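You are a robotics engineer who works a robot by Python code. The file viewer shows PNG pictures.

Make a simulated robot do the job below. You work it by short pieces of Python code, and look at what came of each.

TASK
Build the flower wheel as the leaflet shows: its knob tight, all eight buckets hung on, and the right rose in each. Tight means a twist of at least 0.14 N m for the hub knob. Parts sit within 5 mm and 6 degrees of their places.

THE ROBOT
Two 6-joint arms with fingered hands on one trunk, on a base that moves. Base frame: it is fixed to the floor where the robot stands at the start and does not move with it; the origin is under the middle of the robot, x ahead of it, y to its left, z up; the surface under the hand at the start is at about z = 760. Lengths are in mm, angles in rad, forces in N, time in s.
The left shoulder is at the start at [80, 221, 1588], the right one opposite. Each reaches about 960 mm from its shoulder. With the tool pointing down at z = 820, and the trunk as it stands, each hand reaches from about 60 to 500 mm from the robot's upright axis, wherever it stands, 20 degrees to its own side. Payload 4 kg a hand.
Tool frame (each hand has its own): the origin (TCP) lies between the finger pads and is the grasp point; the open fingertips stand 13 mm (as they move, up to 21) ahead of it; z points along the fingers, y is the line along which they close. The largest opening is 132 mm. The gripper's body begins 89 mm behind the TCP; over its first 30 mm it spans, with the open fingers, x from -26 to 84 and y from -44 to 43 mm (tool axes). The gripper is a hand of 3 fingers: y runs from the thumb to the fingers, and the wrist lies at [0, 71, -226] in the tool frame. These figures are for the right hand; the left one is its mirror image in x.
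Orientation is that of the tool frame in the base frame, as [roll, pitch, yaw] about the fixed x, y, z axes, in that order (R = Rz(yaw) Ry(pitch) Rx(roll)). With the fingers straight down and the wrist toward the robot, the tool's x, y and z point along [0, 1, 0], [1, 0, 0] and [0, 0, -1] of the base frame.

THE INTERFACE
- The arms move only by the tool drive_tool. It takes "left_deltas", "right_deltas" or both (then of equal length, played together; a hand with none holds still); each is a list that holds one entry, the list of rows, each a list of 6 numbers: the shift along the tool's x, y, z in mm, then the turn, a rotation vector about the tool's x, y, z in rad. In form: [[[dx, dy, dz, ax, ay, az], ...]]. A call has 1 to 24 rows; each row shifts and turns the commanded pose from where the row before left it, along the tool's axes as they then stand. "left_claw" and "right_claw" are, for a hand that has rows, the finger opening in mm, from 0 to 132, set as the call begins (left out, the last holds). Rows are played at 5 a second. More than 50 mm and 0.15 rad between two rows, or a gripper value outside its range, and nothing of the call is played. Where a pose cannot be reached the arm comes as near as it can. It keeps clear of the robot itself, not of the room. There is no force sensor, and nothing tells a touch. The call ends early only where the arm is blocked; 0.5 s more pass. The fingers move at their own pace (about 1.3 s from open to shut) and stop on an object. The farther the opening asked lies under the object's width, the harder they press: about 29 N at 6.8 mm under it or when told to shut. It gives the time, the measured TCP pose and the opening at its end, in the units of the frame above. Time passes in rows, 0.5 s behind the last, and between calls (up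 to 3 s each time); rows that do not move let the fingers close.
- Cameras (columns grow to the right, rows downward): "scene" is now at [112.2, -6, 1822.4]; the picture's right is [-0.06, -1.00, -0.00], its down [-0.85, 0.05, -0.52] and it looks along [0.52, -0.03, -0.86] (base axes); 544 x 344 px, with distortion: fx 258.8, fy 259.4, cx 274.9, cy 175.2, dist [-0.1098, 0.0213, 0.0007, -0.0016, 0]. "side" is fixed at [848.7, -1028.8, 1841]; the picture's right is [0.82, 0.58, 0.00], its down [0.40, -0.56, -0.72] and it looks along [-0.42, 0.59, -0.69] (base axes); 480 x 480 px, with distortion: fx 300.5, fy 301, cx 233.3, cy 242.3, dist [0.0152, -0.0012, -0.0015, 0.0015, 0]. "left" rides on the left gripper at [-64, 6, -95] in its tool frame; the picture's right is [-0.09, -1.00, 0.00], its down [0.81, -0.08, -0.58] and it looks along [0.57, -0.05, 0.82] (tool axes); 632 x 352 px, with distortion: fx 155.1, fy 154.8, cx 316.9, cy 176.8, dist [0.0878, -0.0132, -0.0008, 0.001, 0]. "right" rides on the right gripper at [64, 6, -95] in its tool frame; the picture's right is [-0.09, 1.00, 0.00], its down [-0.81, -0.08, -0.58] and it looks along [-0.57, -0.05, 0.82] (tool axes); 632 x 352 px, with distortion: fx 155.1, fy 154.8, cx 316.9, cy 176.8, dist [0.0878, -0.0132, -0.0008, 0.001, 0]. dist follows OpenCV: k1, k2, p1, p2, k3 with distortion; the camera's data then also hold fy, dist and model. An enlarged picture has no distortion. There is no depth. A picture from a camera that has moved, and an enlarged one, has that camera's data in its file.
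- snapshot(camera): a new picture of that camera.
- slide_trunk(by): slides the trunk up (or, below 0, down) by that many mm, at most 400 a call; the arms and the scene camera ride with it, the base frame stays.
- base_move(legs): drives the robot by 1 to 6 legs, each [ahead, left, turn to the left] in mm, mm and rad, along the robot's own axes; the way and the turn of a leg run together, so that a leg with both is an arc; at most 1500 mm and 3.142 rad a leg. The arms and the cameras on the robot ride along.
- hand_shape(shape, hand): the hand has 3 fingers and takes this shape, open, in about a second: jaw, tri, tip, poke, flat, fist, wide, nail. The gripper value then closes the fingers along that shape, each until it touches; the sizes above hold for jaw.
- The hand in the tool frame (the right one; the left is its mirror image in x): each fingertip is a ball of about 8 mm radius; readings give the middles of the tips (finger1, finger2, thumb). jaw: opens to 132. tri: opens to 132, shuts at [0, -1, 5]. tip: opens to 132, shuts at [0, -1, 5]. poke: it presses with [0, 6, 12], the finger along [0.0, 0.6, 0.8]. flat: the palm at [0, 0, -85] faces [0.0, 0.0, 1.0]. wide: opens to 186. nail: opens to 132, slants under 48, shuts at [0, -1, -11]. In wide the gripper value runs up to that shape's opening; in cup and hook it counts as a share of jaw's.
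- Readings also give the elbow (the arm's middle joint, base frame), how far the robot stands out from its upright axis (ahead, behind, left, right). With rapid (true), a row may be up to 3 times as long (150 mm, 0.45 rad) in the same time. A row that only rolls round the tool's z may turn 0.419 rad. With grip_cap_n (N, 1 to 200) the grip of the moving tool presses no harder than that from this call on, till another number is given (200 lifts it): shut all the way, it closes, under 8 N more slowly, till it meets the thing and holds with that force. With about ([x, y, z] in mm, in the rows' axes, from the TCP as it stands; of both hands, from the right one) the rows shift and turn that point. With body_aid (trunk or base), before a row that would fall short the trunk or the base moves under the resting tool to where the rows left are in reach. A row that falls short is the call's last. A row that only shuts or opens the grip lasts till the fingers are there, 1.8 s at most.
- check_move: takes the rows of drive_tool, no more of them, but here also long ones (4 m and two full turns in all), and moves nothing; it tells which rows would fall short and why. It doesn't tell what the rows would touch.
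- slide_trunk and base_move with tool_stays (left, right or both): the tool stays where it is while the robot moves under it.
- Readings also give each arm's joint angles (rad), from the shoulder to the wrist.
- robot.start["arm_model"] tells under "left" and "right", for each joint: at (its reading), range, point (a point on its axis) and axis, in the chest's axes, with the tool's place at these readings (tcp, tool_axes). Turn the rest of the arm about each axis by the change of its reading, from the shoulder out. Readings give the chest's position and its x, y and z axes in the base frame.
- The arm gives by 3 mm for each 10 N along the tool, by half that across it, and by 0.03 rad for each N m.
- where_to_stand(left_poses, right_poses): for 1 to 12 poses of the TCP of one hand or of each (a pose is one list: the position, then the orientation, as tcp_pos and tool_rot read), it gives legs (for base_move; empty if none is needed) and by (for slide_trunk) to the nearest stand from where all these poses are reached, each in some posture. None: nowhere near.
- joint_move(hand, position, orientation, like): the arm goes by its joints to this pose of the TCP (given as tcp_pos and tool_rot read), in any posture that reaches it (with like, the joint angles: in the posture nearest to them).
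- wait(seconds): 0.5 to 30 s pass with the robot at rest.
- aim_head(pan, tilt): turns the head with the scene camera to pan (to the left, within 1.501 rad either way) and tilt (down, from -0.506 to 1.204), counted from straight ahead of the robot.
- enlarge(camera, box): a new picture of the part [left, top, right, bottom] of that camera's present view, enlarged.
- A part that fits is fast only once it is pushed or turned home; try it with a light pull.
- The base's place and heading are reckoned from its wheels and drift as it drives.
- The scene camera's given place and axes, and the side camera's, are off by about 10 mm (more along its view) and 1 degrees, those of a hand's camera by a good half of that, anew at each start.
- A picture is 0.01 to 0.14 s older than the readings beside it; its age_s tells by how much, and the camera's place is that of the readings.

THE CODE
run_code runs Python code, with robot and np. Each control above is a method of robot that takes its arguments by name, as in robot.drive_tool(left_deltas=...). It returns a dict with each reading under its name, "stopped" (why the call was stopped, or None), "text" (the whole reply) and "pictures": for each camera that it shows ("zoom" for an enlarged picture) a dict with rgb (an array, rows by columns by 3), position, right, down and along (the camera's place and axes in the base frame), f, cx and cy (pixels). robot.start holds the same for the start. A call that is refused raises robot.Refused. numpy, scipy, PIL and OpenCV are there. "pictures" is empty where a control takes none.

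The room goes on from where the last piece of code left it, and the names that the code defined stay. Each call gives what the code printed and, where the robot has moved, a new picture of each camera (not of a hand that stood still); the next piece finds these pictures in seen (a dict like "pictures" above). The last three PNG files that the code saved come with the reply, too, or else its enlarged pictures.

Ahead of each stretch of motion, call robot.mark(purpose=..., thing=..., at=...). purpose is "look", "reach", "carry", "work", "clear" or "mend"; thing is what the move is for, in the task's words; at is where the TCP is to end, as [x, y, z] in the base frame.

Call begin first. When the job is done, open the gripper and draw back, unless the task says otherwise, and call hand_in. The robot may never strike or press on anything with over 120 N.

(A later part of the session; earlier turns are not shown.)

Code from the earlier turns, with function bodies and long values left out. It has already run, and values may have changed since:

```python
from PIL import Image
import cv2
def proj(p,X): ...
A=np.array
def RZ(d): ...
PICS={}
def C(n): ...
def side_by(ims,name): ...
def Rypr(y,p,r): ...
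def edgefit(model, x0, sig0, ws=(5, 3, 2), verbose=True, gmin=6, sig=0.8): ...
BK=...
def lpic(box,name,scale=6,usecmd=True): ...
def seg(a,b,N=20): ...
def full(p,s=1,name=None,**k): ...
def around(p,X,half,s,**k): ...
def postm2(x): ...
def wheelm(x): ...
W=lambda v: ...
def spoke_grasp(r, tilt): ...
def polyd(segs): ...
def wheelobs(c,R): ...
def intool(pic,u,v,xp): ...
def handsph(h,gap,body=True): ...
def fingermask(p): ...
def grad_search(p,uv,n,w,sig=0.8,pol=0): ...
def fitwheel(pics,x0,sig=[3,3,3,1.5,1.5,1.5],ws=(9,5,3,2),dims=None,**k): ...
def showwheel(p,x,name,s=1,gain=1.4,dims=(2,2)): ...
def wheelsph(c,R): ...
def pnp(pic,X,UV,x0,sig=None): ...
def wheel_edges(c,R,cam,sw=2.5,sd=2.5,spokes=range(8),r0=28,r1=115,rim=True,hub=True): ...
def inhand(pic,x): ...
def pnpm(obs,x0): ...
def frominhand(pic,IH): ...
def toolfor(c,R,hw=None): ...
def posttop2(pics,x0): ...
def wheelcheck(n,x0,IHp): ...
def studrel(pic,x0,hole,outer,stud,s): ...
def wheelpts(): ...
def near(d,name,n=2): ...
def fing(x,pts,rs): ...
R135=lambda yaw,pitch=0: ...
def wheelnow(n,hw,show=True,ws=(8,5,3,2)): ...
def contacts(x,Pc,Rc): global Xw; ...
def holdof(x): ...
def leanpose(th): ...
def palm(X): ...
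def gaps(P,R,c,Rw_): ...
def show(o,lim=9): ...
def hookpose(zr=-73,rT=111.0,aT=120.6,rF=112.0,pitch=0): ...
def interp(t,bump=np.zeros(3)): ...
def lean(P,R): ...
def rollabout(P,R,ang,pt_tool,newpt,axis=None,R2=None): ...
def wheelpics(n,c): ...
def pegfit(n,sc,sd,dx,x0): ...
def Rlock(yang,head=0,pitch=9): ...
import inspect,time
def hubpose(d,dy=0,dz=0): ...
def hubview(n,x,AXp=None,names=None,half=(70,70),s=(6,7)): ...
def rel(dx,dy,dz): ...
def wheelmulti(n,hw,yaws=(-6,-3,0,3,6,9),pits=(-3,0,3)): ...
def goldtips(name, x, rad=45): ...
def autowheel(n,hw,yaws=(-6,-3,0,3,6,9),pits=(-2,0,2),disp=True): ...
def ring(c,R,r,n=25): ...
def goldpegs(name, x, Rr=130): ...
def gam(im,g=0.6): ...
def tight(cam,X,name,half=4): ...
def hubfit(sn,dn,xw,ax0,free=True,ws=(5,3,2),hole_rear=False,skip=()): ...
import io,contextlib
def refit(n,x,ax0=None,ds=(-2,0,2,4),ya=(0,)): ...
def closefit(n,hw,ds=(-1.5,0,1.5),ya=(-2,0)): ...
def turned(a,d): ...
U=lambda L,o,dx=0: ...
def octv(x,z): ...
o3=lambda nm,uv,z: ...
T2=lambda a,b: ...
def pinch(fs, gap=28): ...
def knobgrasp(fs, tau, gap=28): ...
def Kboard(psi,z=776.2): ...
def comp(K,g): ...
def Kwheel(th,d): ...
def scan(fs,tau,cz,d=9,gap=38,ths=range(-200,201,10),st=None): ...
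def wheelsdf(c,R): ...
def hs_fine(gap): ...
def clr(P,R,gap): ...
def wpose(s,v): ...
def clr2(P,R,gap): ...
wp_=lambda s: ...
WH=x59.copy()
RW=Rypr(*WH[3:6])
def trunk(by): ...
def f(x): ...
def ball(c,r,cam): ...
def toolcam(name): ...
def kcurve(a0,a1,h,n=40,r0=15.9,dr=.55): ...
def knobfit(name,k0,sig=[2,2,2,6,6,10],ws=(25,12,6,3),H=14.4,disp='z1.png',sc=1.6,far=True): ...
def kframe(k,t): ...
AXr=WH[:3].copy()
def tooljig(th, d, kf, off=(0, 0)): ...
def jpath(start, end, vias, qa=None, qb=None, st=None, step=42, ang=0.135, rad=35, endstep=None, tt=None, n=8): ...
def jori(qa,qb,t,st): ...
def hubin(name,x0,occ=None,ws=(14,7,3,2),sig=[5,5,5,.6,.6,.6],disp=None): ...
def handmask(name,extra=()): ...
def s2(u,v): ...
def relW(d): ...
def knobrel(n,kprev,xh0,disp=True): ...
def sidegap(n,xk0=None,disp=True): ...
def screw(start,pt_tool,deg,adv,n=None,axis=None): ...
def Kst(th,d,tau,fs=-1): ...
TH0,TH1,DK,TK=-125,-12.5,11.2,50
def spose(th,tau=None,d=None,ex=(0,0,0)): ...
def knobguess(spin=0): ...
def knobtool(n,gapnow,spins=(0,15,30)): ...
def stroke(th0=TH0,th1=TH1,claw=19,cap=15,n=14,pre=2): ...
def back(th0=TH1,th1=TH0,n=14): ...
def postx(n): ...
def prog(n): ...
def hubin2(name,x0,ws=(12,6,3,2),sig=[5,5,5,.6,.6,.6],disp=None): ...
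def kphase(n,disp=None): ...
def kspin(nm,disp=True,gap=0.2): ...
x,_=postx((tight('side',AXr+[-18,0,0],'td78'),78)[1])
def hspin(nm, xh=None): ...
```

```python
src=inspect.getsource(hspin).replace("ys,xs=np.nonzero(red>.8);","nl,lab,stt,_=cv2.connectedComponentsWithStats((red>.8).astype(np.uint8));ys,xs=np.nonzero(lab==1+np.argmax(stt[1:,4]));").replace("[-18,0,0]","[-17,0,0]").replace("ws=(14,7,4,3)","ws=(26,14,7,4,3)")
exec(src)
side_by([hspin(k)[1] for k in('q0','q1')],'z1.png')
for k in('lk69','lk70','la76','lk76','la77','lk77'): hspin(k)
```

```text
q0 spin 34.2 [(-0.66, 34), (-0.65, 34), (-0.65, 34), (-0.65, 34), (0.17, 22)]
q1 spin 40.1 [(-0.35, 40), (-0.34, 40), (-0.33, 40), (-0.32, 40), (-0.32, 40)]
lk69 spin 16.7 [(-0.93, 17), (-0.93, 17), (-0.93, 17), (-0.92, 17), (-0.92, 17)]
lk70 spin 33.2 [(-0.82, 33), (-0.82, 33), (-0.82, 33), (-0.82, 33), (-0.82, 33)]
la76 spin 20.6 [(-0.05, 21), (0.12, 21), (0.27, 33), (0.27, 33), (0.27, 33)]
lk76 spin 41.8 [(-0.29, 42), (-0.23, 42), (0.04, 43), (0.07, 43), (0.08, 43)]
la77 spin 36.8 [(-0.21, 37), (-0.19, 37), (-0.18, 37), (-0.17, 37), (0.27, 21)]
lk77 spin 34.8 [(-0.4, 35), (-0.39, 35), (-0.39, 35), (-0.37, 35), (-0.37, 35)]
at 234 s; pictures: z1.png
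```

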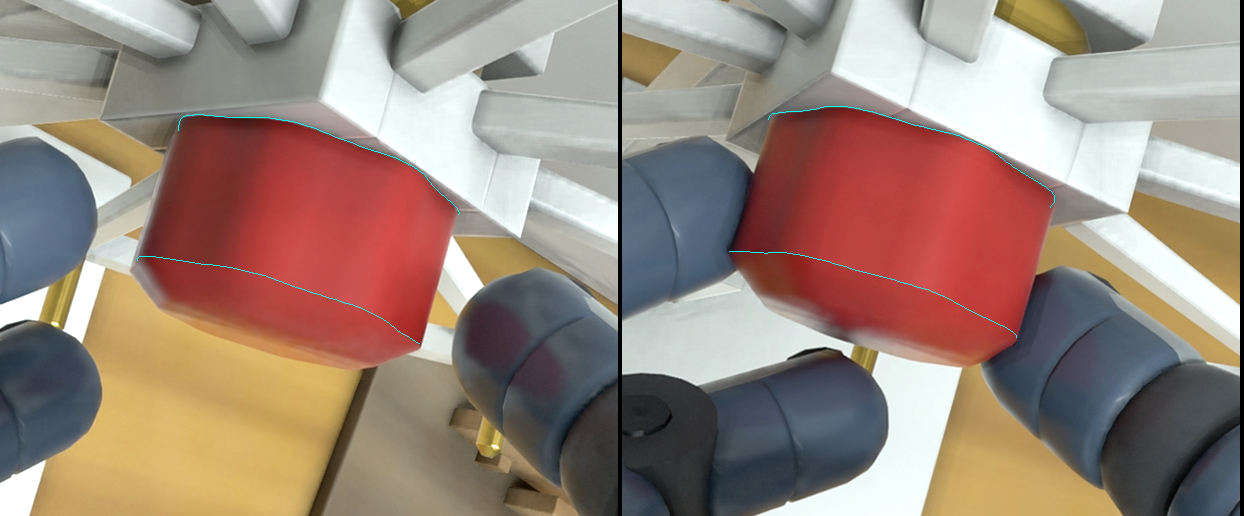

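```python
def step(a0,a1,nm,claw=19,cap=14):
    r=stroke(a0,a1,claw=claw,cap=cap,n=3,pre=0);lpic([275,120,365,195],nm,7);s,im=hspin(nm);return s,im
s2_,i2=step(TH0+20,TH0+40,'q2');s3_,i3=step(TH0+40,TH0+60,'q3')
side_by([i2,i3],'z1.png');print(prog(80))
```

```text
left cmd [777.14 338.32 989.37] err [2.7  0.78 1.23] rot err [-0.25 -0.08  0.11] gap 21.0 t 235.0 chest z 1482.4
[[-11.5, 21.5, 6.5], [12.5, 11.3, 4.2], [0.0, -20.4, 3.5]]
q2 spin 39.6 [(-0.51, 40), (-0.51, 40), (-0.51, 40), (-0.51, 40), (-0.51, 40)]
left cmd [777.32 338.96 988.73] err [ 1.61 -2.35  3.37] rot err [-0.36 -0.12 -0.06] gap 21.4 t 236.2 chest z 1482.5
[[-12.3, 24.1, 6.5], [12.4, 12.2, 3.6], [0.0, -20.4, 3.5]]
q3 spin 5.8 [(-0.66, 6), (-0.66, 6), (-0.66, 6), (-0.65, 6), (-0.65, 6)]
knob face x -9.03 [-9.  -8.9 -9.1 -9.1 -9.1 -8.9 -8.9 -9.  -9.2 -9.1] hub face x -8.68 gap 0.34
   knob to post 18.29  post x 9.27  up -0.50
(np.float64(0.3419227918238512), array([ 9.27, -0.5 ]))
at 236 s; pictures: scene, left, side, z1.png, z2.png
```

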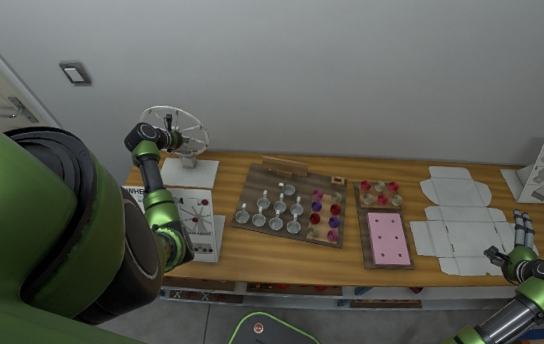

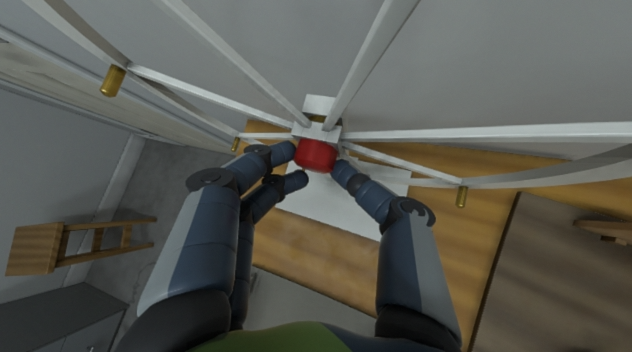

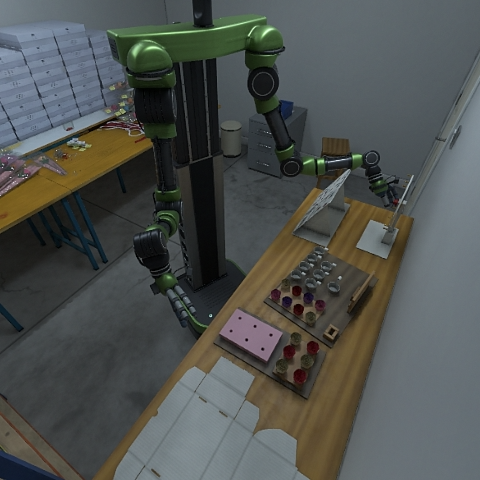

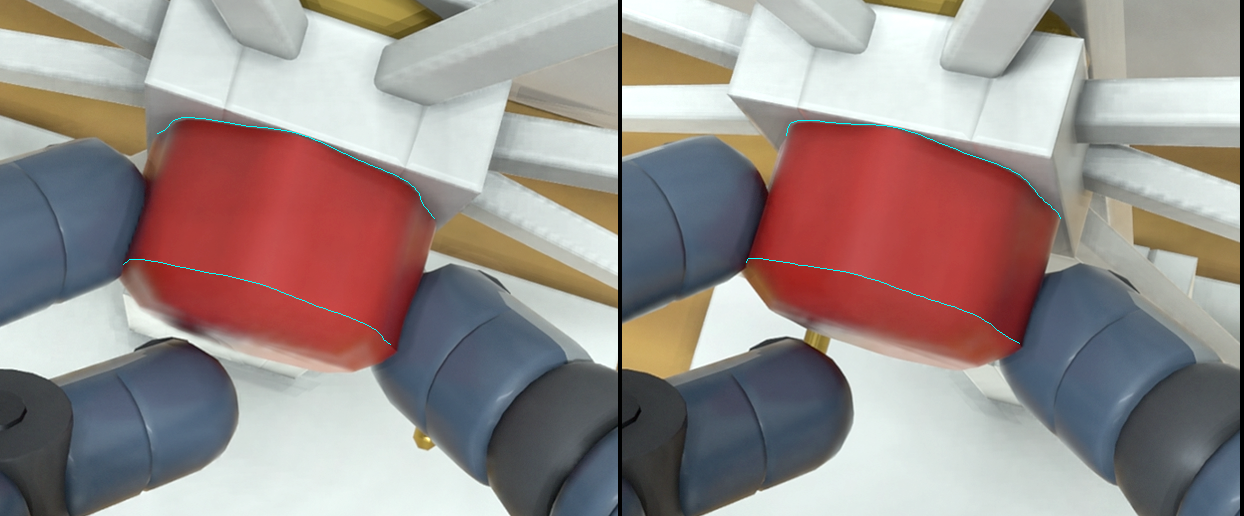

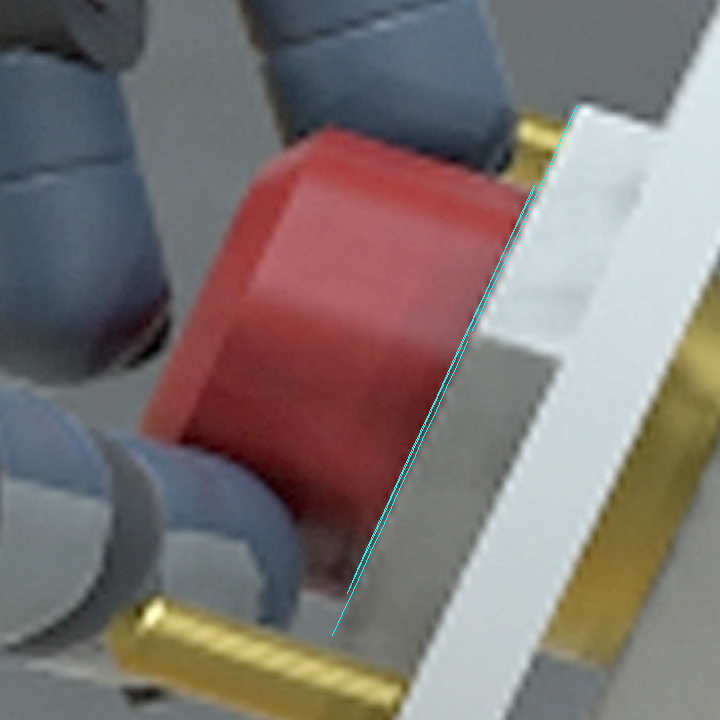

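```python
s4_,i4=step(TH0+60,TH0+80,'q4',claw=12,cap=24);print(prog(81))
s5_,i5=step(TH0+80,TH0+100,'q5',claw=12,cap=24);print(prog(82))
side_by([i4,i5],'z1.png')
```

```text
left cmd [777.49 339.72 988.19] err [ 3.03 -3.32  2.51] rot err [-0.45 -0.14 -0.07] gap 20.2 t 237.6 chest z 1484.0
[[-12.2, 22.6, 5.5], [11.8, 1.3, -0.7], [0.1, -16.6, 1.6]]
q4 spin 6.4 [(-0.74, 6), (-0.74, 6), (-0.74, 6), (-0.73, 6), (-0.73, 6)]
knob face x -8.95 [-8.9 -8.8 -9.  -9.1 -9.  -8.8 -8.9 -8.9 -9.2 -9.1] hub face x -8.62 gap 0.33
   knob to post 18.41  post x 9.46  up 0.58
(np.float64(0.3303427068851512), array([9.46, 0.58]))
left cmd [777.66 340.58 987.81] err [ 2.58 -1.57 -1.11] rot err [-0.83  0.15  0.14] gap 20.0 t 238.7 chest z 1483.9
[[-12.2, 22.6, 5.5], [11.8, 3.5, 1.0], [0.1, -16.6, 1.6]]
q5 spin 6.5 [(-0.67, 6), (-0.65, 7), (-0.65, 7), (-0.65, 6), (-0.65, 6)]
knob face x -8.65 [ -8.6  -8.5  -8.7  -8.9  -8.9  -8.6  -8.7  -8.7  -8.9 -11.2] hub face x -8.37 gap 0.28
   knob to post 18.23  post x 9.58  up -0.09
(np.float64(0.28489016350601126), array([ 9.58, -0.09]))
at 239 s; pictures: scene, left, side, z2.png, z1.png
```

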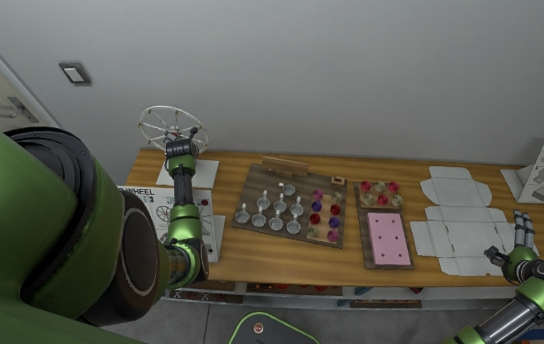

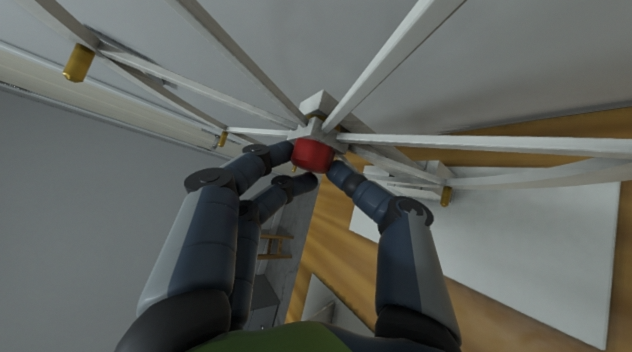

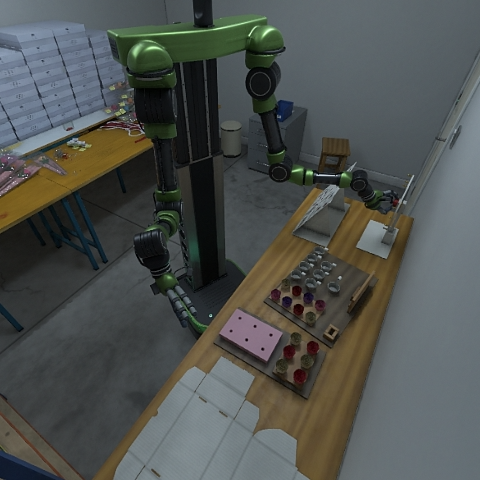

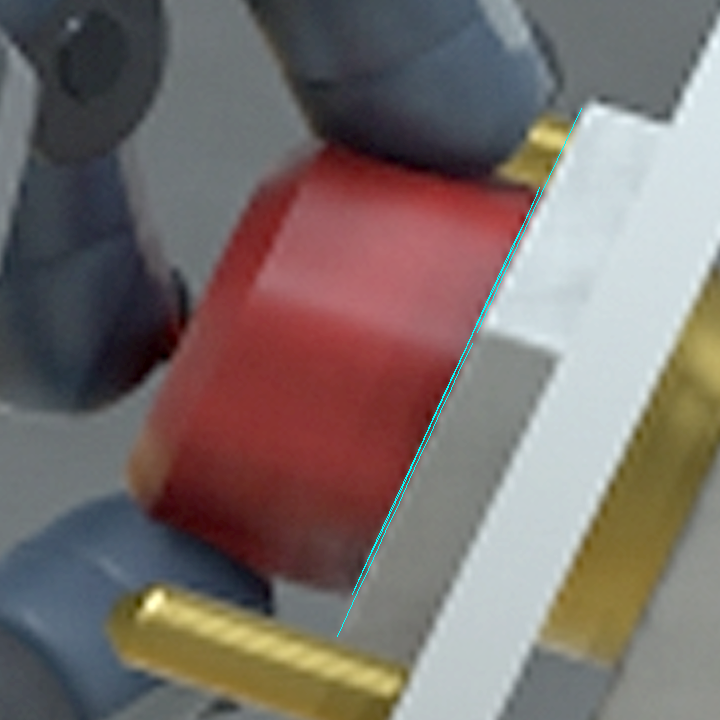

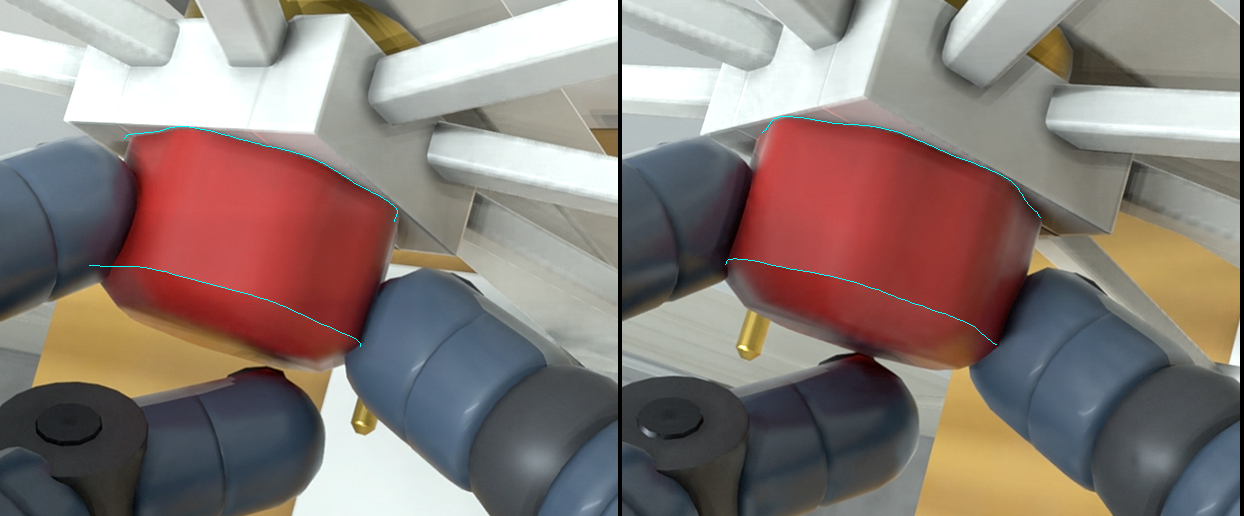

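```python
print(np.round(BK,1) if not isinstance(BK,dict) else BK)
b=A([561.2,-150.7,795.]);tight('scene',b+[8,0,0],'bs3');tight('side',b+[8,0,0],'bd3')
side_by([gam(full(PICS['bs3'],1.5,gain=1.3),.85),gam(full(PICS['bd3'],1.3,gain=1.3),.8)],'z1.png')
b=A([724.6,-120,795.]);tight('scene',b+[0,8,0],'bs7');tight('side',b+[0,8,0],'bd7')
side_by([gam(full(PICS['bs7'],1.5,gain=1.3),.85),gam(full(PICS['bd7'],1.3,gain=1.3),.8)],'z2.png')
```

```text
[[ 580.7   49.6]
 [ 574.9  -15.7]
 [ 568.   -83.2]
 [ 561.2 -150.7]
 [ 649.5  -23.2]
 [ 642.7  -90.7]
 [ 635.9 -158.3]
 [ 724.6 -120. ]]
at 239 s; pictures: z1.png, z2.png
```

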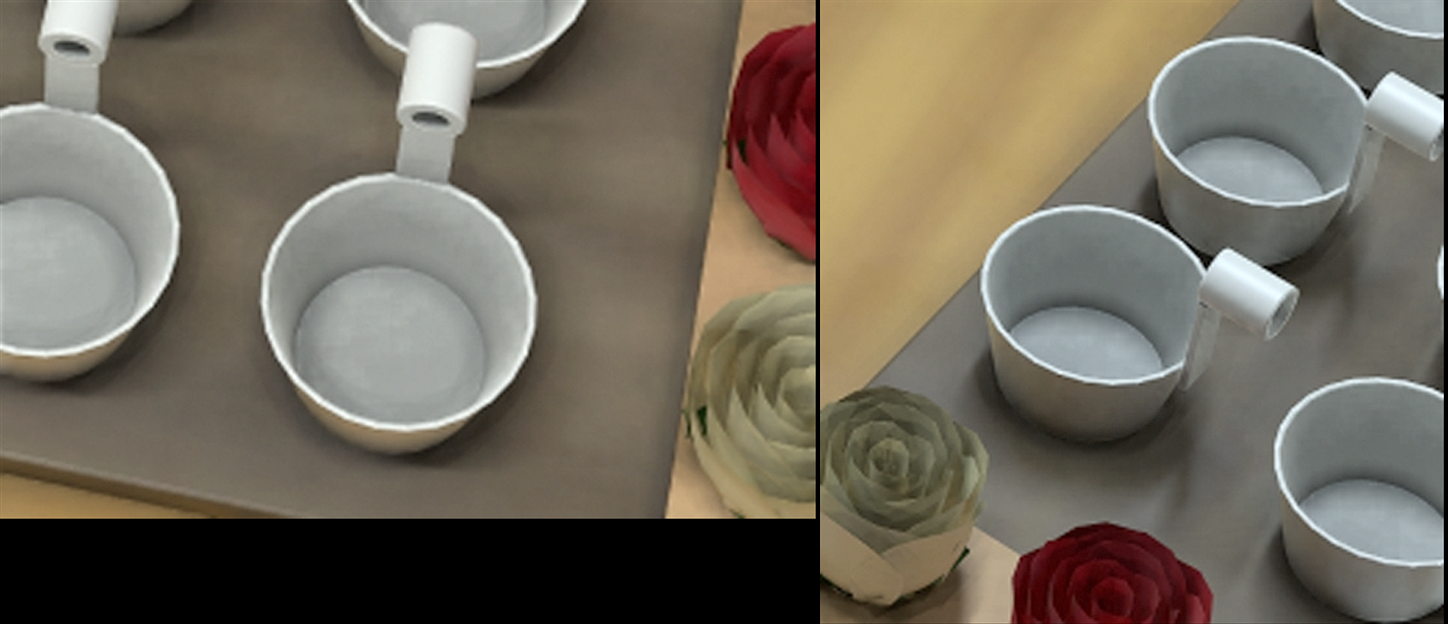

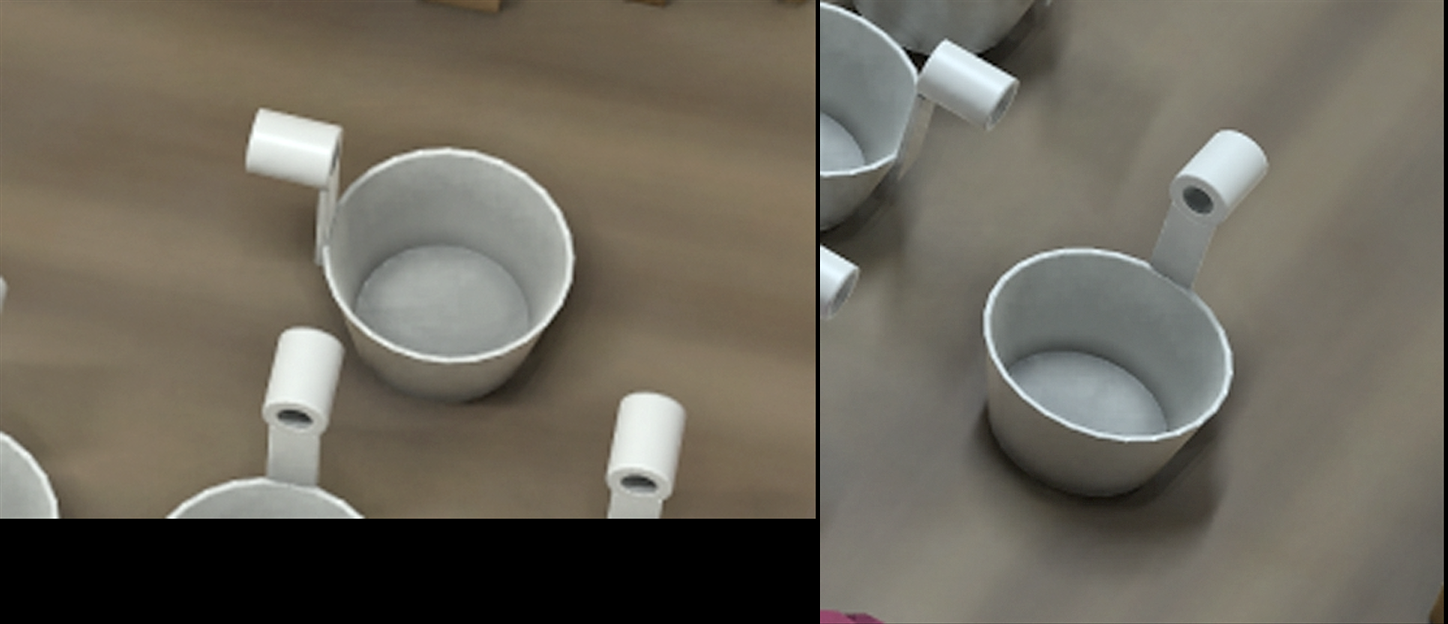

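```python
BD=dict(Ro=27.3,Ri=25.9,Hr=27.5,Rb=21.,Hs=54.7,x0=25.,x1=41.,Rs=6.5,Rf=19.5,Hf=1.5)
def bedges(c,R,cam,D=None,parts=('rim','sleeve','floor','bottom')):
    D=D or BD;W=lambda v:c+A(v)@R.T;o=R.T@(cam-c);az=np.degrees(np.arctan2(o[1],o[0]));E=[]
    cz=lambda r,z,a0,a1,n:A([[r*np.cos(a),r*np.sin(a),z] for a in np.radians(np.linspace(a0,a1,n))])
    cx=lambda r,x,a0,a1,n:A([[x,r*np.cos(a),D['Hs']+r*np.sin(a)] for a in np.radians(np.linspace(a0,a1,n))])
    if 'rim' in parts: E+=[W(cz(D['Ro'],D['Hr'],16,344,60)),W(cz(D['Ri'],D['Hr'],16,344,60))]
    if 'floor' in parts: E+=[W(cz(D['Rf'],D['Hf'],az+130,az+230,16))]
    if 'bottom' in parts and o[2]>0: E+=[W(cz(D['Rb'],0,az-45,az+45,14))]
    if 'sleeve' in parts:
        a=np.degrees(np.arctan2(o[2]-D['Hs'],o[1]))
        for s in(90,-90): E.append(W(seg(cx(D['Rs'],D['x0']+2,a+s,a+s,1)[0],cx(D['Rs'],D['x1']-2,a+s,a+s,1)[0],10)))
        if o[0]<D['x0']-5: E+=[W(cx(D['Rs'],D['x1'],a-65,a+65,12)),W(cx(3.6,D['x0'],0,360,20))]
        elif o[0]>D['x1']+5: E+=[W(cx(D['Rs'],D['x0'],a-65,a+65,12)),W(cx(D['Rs'],D['x1'],a+115,a+245,12))]
        else: E+=[W(cx(D['Rs'],D['x0'],a-65,a+65,12)),W(cx(D['Rs'],D['x1'],a-65,a+65,12))]
    return E
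def bfit(names,x0,sig=[3,3,1,4,.2,.2],free=(),ws=(12,6,3),gmin=3,parts=('rim','sleeve','floor','bottom'),verbose=True):
    cams={n:C(n)['position'] for n in names};c0,R0_=A(x0[:3]),Rypr(*x0[3:6])
    def m(x):
        D=dict(BD);D.update({k:x[6+i] for i,k in enumerate(free)})
        c,R=A(x[:3]),Rypr(*x[3:6])
        return [(n,e) for n in names for e in bedges(c,R,c+R@R0_.T@(cams[n]-c0),D,parts)]
    x=edgefit(m,list(x0[:6])+[BD[k] for k in free],list(sig)+[1.]*len(free),ws=ws,gmin=gmin,sig=.8,verbose=verbose);return x,m(x)
fr=('Ro','Ri','Hr','Rb','Hs','x0','x1','Rs','Rf')
res=[]
for i,ya in((3,-5.7),(7,84.3)):
    x,_=bfit(['bs%d'%i,'bd%d'%i],[BK[i][0],BK[i][1],767.4,ya,0,0],ws=(14,7,4))
    x,L=bfit(['bs%d'%i,'bd%d'%i],x,sig=[2,2,.3,3,.01,.01],free=fr,ws=(4,2,2));res.append(x)
    side_by([gam(full(PICS[n],s,gain=1.3,lines=[e for k,e in L if k==n]),.85) for n,s in(('bs%d'%i,1.5),('bd%d'%i,1.3))],'z%d.png'%(1+i//4))
```

```text
[ 560.27 -152.02  767.96   -7.77    1.54   -2.23] med 1.22 inl 135 / 396 sd [0.06 0.06 0.07 0.17 0.09 0.13]
[ 560.43 -152.38  767.86   -7.23    1.54   -2.23   26.14   26.11   28.15   20.67   54.61   24.08   40.87    6.49   19.76] med 0.42 inl 245 / 396 sd [0.03 0.04 0.19 0.1  0.01 0.01 0.03 0.03 0.19 0.11 0.21 0.08 0.06 0.04 0.13]
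[ 723.94 -122.05  768.64   81.68    2.34    0.92] med 0.98 inl 159 / 404 sd [0.08 0.08 0.07 0.14 0.1  0.13]
[ 724.07 -121.85  767.61   81.78    2.33    0.92   26.07   25.78   28.26   20.18   56.02   24.87   40.64    6.47   19.85] med 0.55 inl 232 / 404 sd [0.04 0.04 0.31 0.07 0.01 0.01 0.04 0.03 0.31 0.22 0.32 0.08 0.08 0.03 0.23]
at 239 s; pictures: z1.png, z2.png
```

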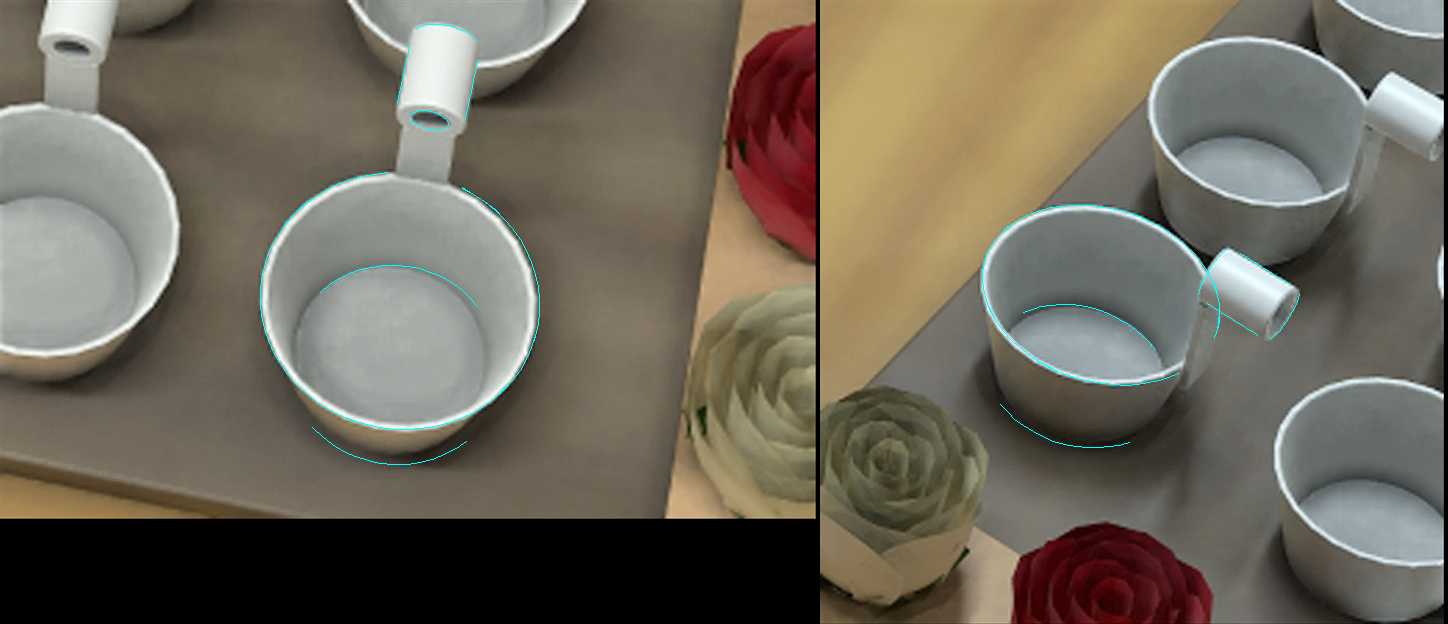

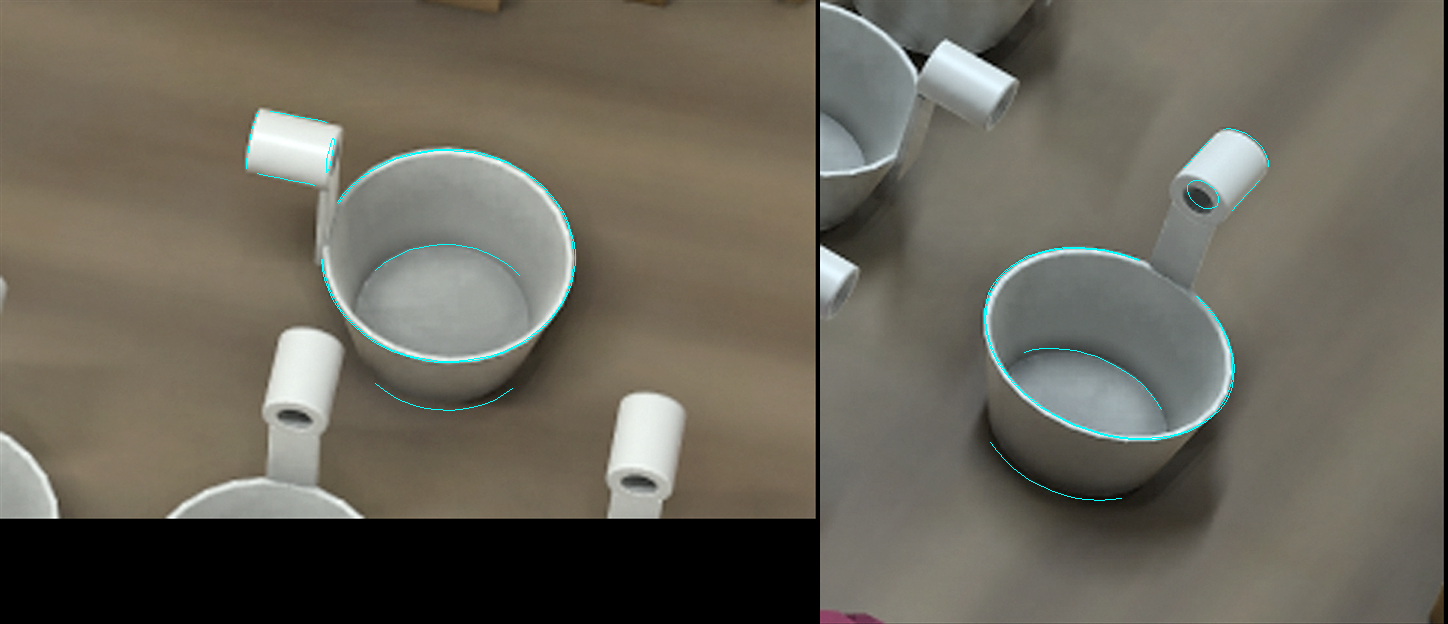

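```python
def bedges(c,R,cam,D=None,parts=('rim','sleeve','floor','bottom')):
    D=D or BD;W=lambda v:c+A(v)@R.T;o=R.T@(cam-c);az=np.degrees(np.arctan2(o[1],o[0]));E=[]
    cz=lambda r,z,a0,a1,n:A([[r*np.cos(a),r*np.sin(a),z] for a in np.radians(np.linspace(a0,a1,n))])
    cx=lambda r,x,a0,a1,n:A([[x,r*np.cos(a),D['Hs']+r*np.sin(a)] for a in np.radians(np.linspace(a0,a1,n))])
    if 'rim' in parts: E+=[W(cz(D['Ro'],D['Hr'],16,344,60))]
    if 'floor' in parts: E+=[W(cz(D['Rf'],D['Hf'],az+120,az+240,20))]
    if 'bottom' in parts and o[2]>0: E+=[W(cz(D['Rb'],0,az-45,az+45,14))]
    if 'wall' in parts:
        dr=D['Ro']-D['Rb'];rho=np.hypot(o[0],o[1]);k=np.clip((D['Rb']+dr*o[2]/D['Hr'])/rho,-1,1);w=np.degrees(np.arccos(k))
        for s in(w,-w): E.append(W(seg(cz(D['Rb']+dr*.15,D['Hr']*.15,az+s,az+s,1)[0],cz(D['Rb']+dr*.85,D['Hr']*.85,az+s,az+s,1)[0],8)))
    if 'sleeve' in parts:
        a=np.degrees(np.arctan2(o[2]-D['Hs'],o[1]))
        for s in(90,-90): E.append(W(seg(cx(D['Rs'],D['x0']+2,a+s,a+s,1)[0],cx(D['Rs'],D['x1']-2,a+s,a+s,1)[0],10)))
        if o[0]<D['x0']-.15*np.linalg.norm(o): E+=[W(cx(D['Rs'],D['x1'],a-65,a+65,12)),W(cx(D['Rh'],D['x0'],0,360,20))]
        elif o[0]>D['x1']+5: E+=[W(cx(D['Rs'],D['x0'],a-65,a+65,12)),W(cx(D['Rs'],D['x1'],a+115,a+245,12))]
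        else: E+=[W(cx(D['Rs'],D['x0'],a-65,a+65,12)),W(cx(D['Rs'],D['x1'],a-65,a+65,12))]
    return E
BD=dict(Ro=26.1,Hr=28.,Rb=19.,Hs=55.,x0=24.3,x1=40.6,Rs=6.5,Rf=19.,Hf=2.,Rh=3.5)
fr=('Ro','Hr','Rb','Hs','x0','x1','Rs','Rf','Hf','Rh');res=[]
for i,ya in((3,-5.7),(7,84.3)):
    x,_=bfit(['bs%d'%i,'bd%d'%i],[BK[i][0]-.5,BK[i][1]-1.5,767.5,ya,0,0],sig=[3,3,1,4,.001,.001],ws=(10,5,3),parts=('rim','sleeve'))
    x[2]=767.5;x,L=bfit(['bs%d'%i,'bd%d'%i],x,sig=[2,2,.01,3,.001,.001],free=fr,ws=(6,3,2),parts=('rim','sleeve','floor','bottom','wall'));res.append(x);print(dict(zip(fr,x[6:].round(2))))
    side_by([gam(full(PICS[n],s,gain=1.3,lines=[e for k,e in L if k==n]),.85) for n,s in(('bs%d'%i,1.5),('bd%d'%i,1.3))],'z%d.png'%(1+i//4))
```

```text
[ 561.32 -151.46  768.1    -5.09    0.     -0.  ] med 0.76 inl 108 / 216 sd [0.04 0.04 0.06 0.11 0.   0.  ]
[ 561.05 -151.22  767.5    -5.7     0.     -0.     25.74   28.4    18.47   53.95   25.28   41.81    6.52   18.49    1.63    3.5 ] med 0.43 inl 223 / 316 sd [0.03 0.03 0.01 0.09 0.   0.   0.02 0.05 0.06 0.07 0.07 0.06 0.03 0.1  0.2  0.07]
{'Ro': np.float64(25.74), 'Hr': np.float64(28.4), 'Rb': np.float64(18.47), 'Hs': np.float64(53.95), 'x0': np.float64(25.28), 'x1': np.float64(41.81), 'Rs': np.float64(6.52), 'Rf': np.float64(18.49), 'Hf': np.float64(1.63), 'Rh': np.float64(3.5)}
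[ 724.84 -120.44  767.3    81.22    0.     -0.  ] med 0.61 inl 129 / 216 sd [0.04 0.04 0.05 0.08 0.   0.  ]
[ 724.62 -120.92  767.5    81.06    0.     -0.     25.7    28.28   18.81   54.43   24.7    42.03    6.51   18.75    1.17    3.45] med 0.5 inl 242 / 316 sd [0.03 0.04 0.01 0.07 0.   0.   0.03 0.05 0.05 0.09 0.09 0.08 0.03 0.17 0.25 0.05]
{'Ro': np.float64(25.7), 'Hr': np.float64(28.28), 'Rb': np.float64(18.81), 'Hs': np.float64(54.43), 'x0': np.float64(24.7), 'x1': np.float64(42.03), 'Rs': np.float64(6.51), 'Rf': np.float64(18.75), 'Hf': np.float64(1.17), 'Rh': np.float64(3.45)}
at 239 s; pictures: z1.png, z2.png
```

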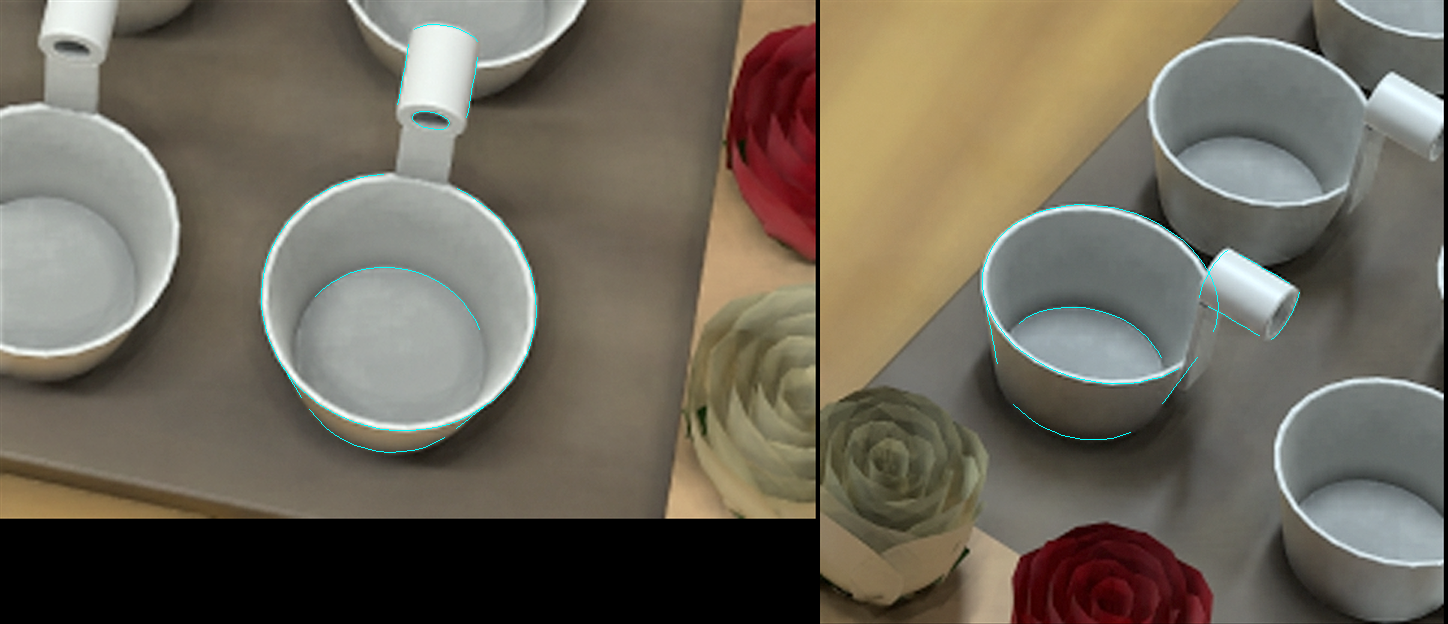

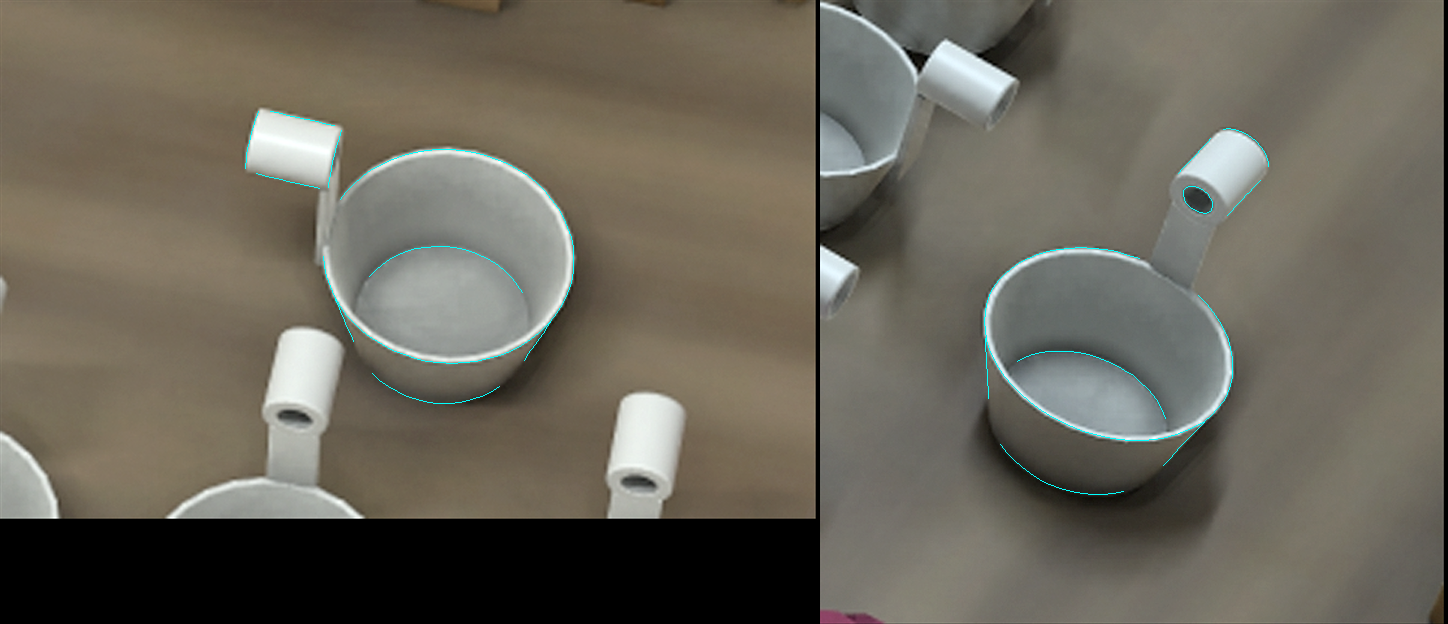

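```python
BD=dict(Ro=25.72,Hr=28.3,Rb=18.7,Hs=54.2,x0=25.0,x1=41.9,Rs=6.5,Rf=18.6,Hf=1.4,Rh=3.5)
def bmeasure(i,x0,tag=''):
    c=A(x0[:3])+RZ(x0[3])@[8,0,28];tight('scene',c,'bs%d%s'%(i,tag));tight('side',c,'bd%d%s'%(i,tag));nm=['bs%d%s'%(i,tag),'bd%d%s'%(i,tag)]
    x,L=bfit(nm,x0,sig=[3,3,.5,4,.001,.001],ws=(10,5,3,2),parts=('rim','sleeve','floor'));return x,L
BP={};ims=[]
for i in range(8):
    x,L=bmeasure(i,[BK[i][0],BK[i][1]-.6,767.5,81 if i==7 else -5.7,0,0]);BP[i]=x
    ims.append(gam(full(PICS['bs%d'%i],.6,gain=1.3,lines=[e for k,e in L if k[1]=='s']),.85))
W_=Image.new('RGB',(ims[0].width*4,ims[0].height*2));[W_.paste(im,((k%4)*im.width,(k//4)*im.height)) for k,im in enumerate(ims)];W_.save('z1.png')
b=A([541.1,-299.3,790.]);tight('scene',b,'rs1');tight('side',b,'rd1')
side_by([gam(full(PICS['rs1'],1.5,gain=1.3),.85),gam(full(PICS['rd1'],1.3,gain=1.3),.8)],'z2.png')
```

```text
[581.16  49.96 767.59  -5.82   0.     0.  ] med 0.5 inl 187 / 256 sd [0.03 0.03 0.06 0.09 0.   0.  ]
[575.05 -15.64 767.58  -5.83   0.    -0.  ] med 0.56 inl 195 / 256 sd [0.03 0.03 0.05 0.09 0.   0.  ]
[568.04 -83.38 767.53  -5.83   0.    -0.  ] med 0.53 inl 194 / 256 sd [0.03 0.03 0.05 0.09 0.   0.  ]
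[ 561.04 -151.18  767.52   -5.79    0.     -0.  ] med 0.48 inl 200 / 256 sd [0.03 0.03 0.04 0.09 0.   0.  ]
[649.81 -23.37 767.46  -6.08   0.    -0.  ] med 0.54 inl 181 / 256 sd [0.03 0.03 0.05 0.11 0.   0.  ]
[642.83 -91.15 767.46  -5.92   0.     0.  ] med 0.51 inl 195 / 256 sd [0.03 0.03 0.04 0.09 0.   0.  ]
[ 635.85 -158.97  767.47   -5.8     0.     -0.  ] med 0.53 inl 191 / 256 sd [0.03 0.03 0.04 0.09 0.   0.  ]
[ 724.66 -120.88  767.45   81.26    0.     -0.  ] med 0.54 inl 212 / 256 sd [0.04 0.03 0.04 0.08 0.   0.  ]
at 239 s; pictures: z1.png, z2.png
```

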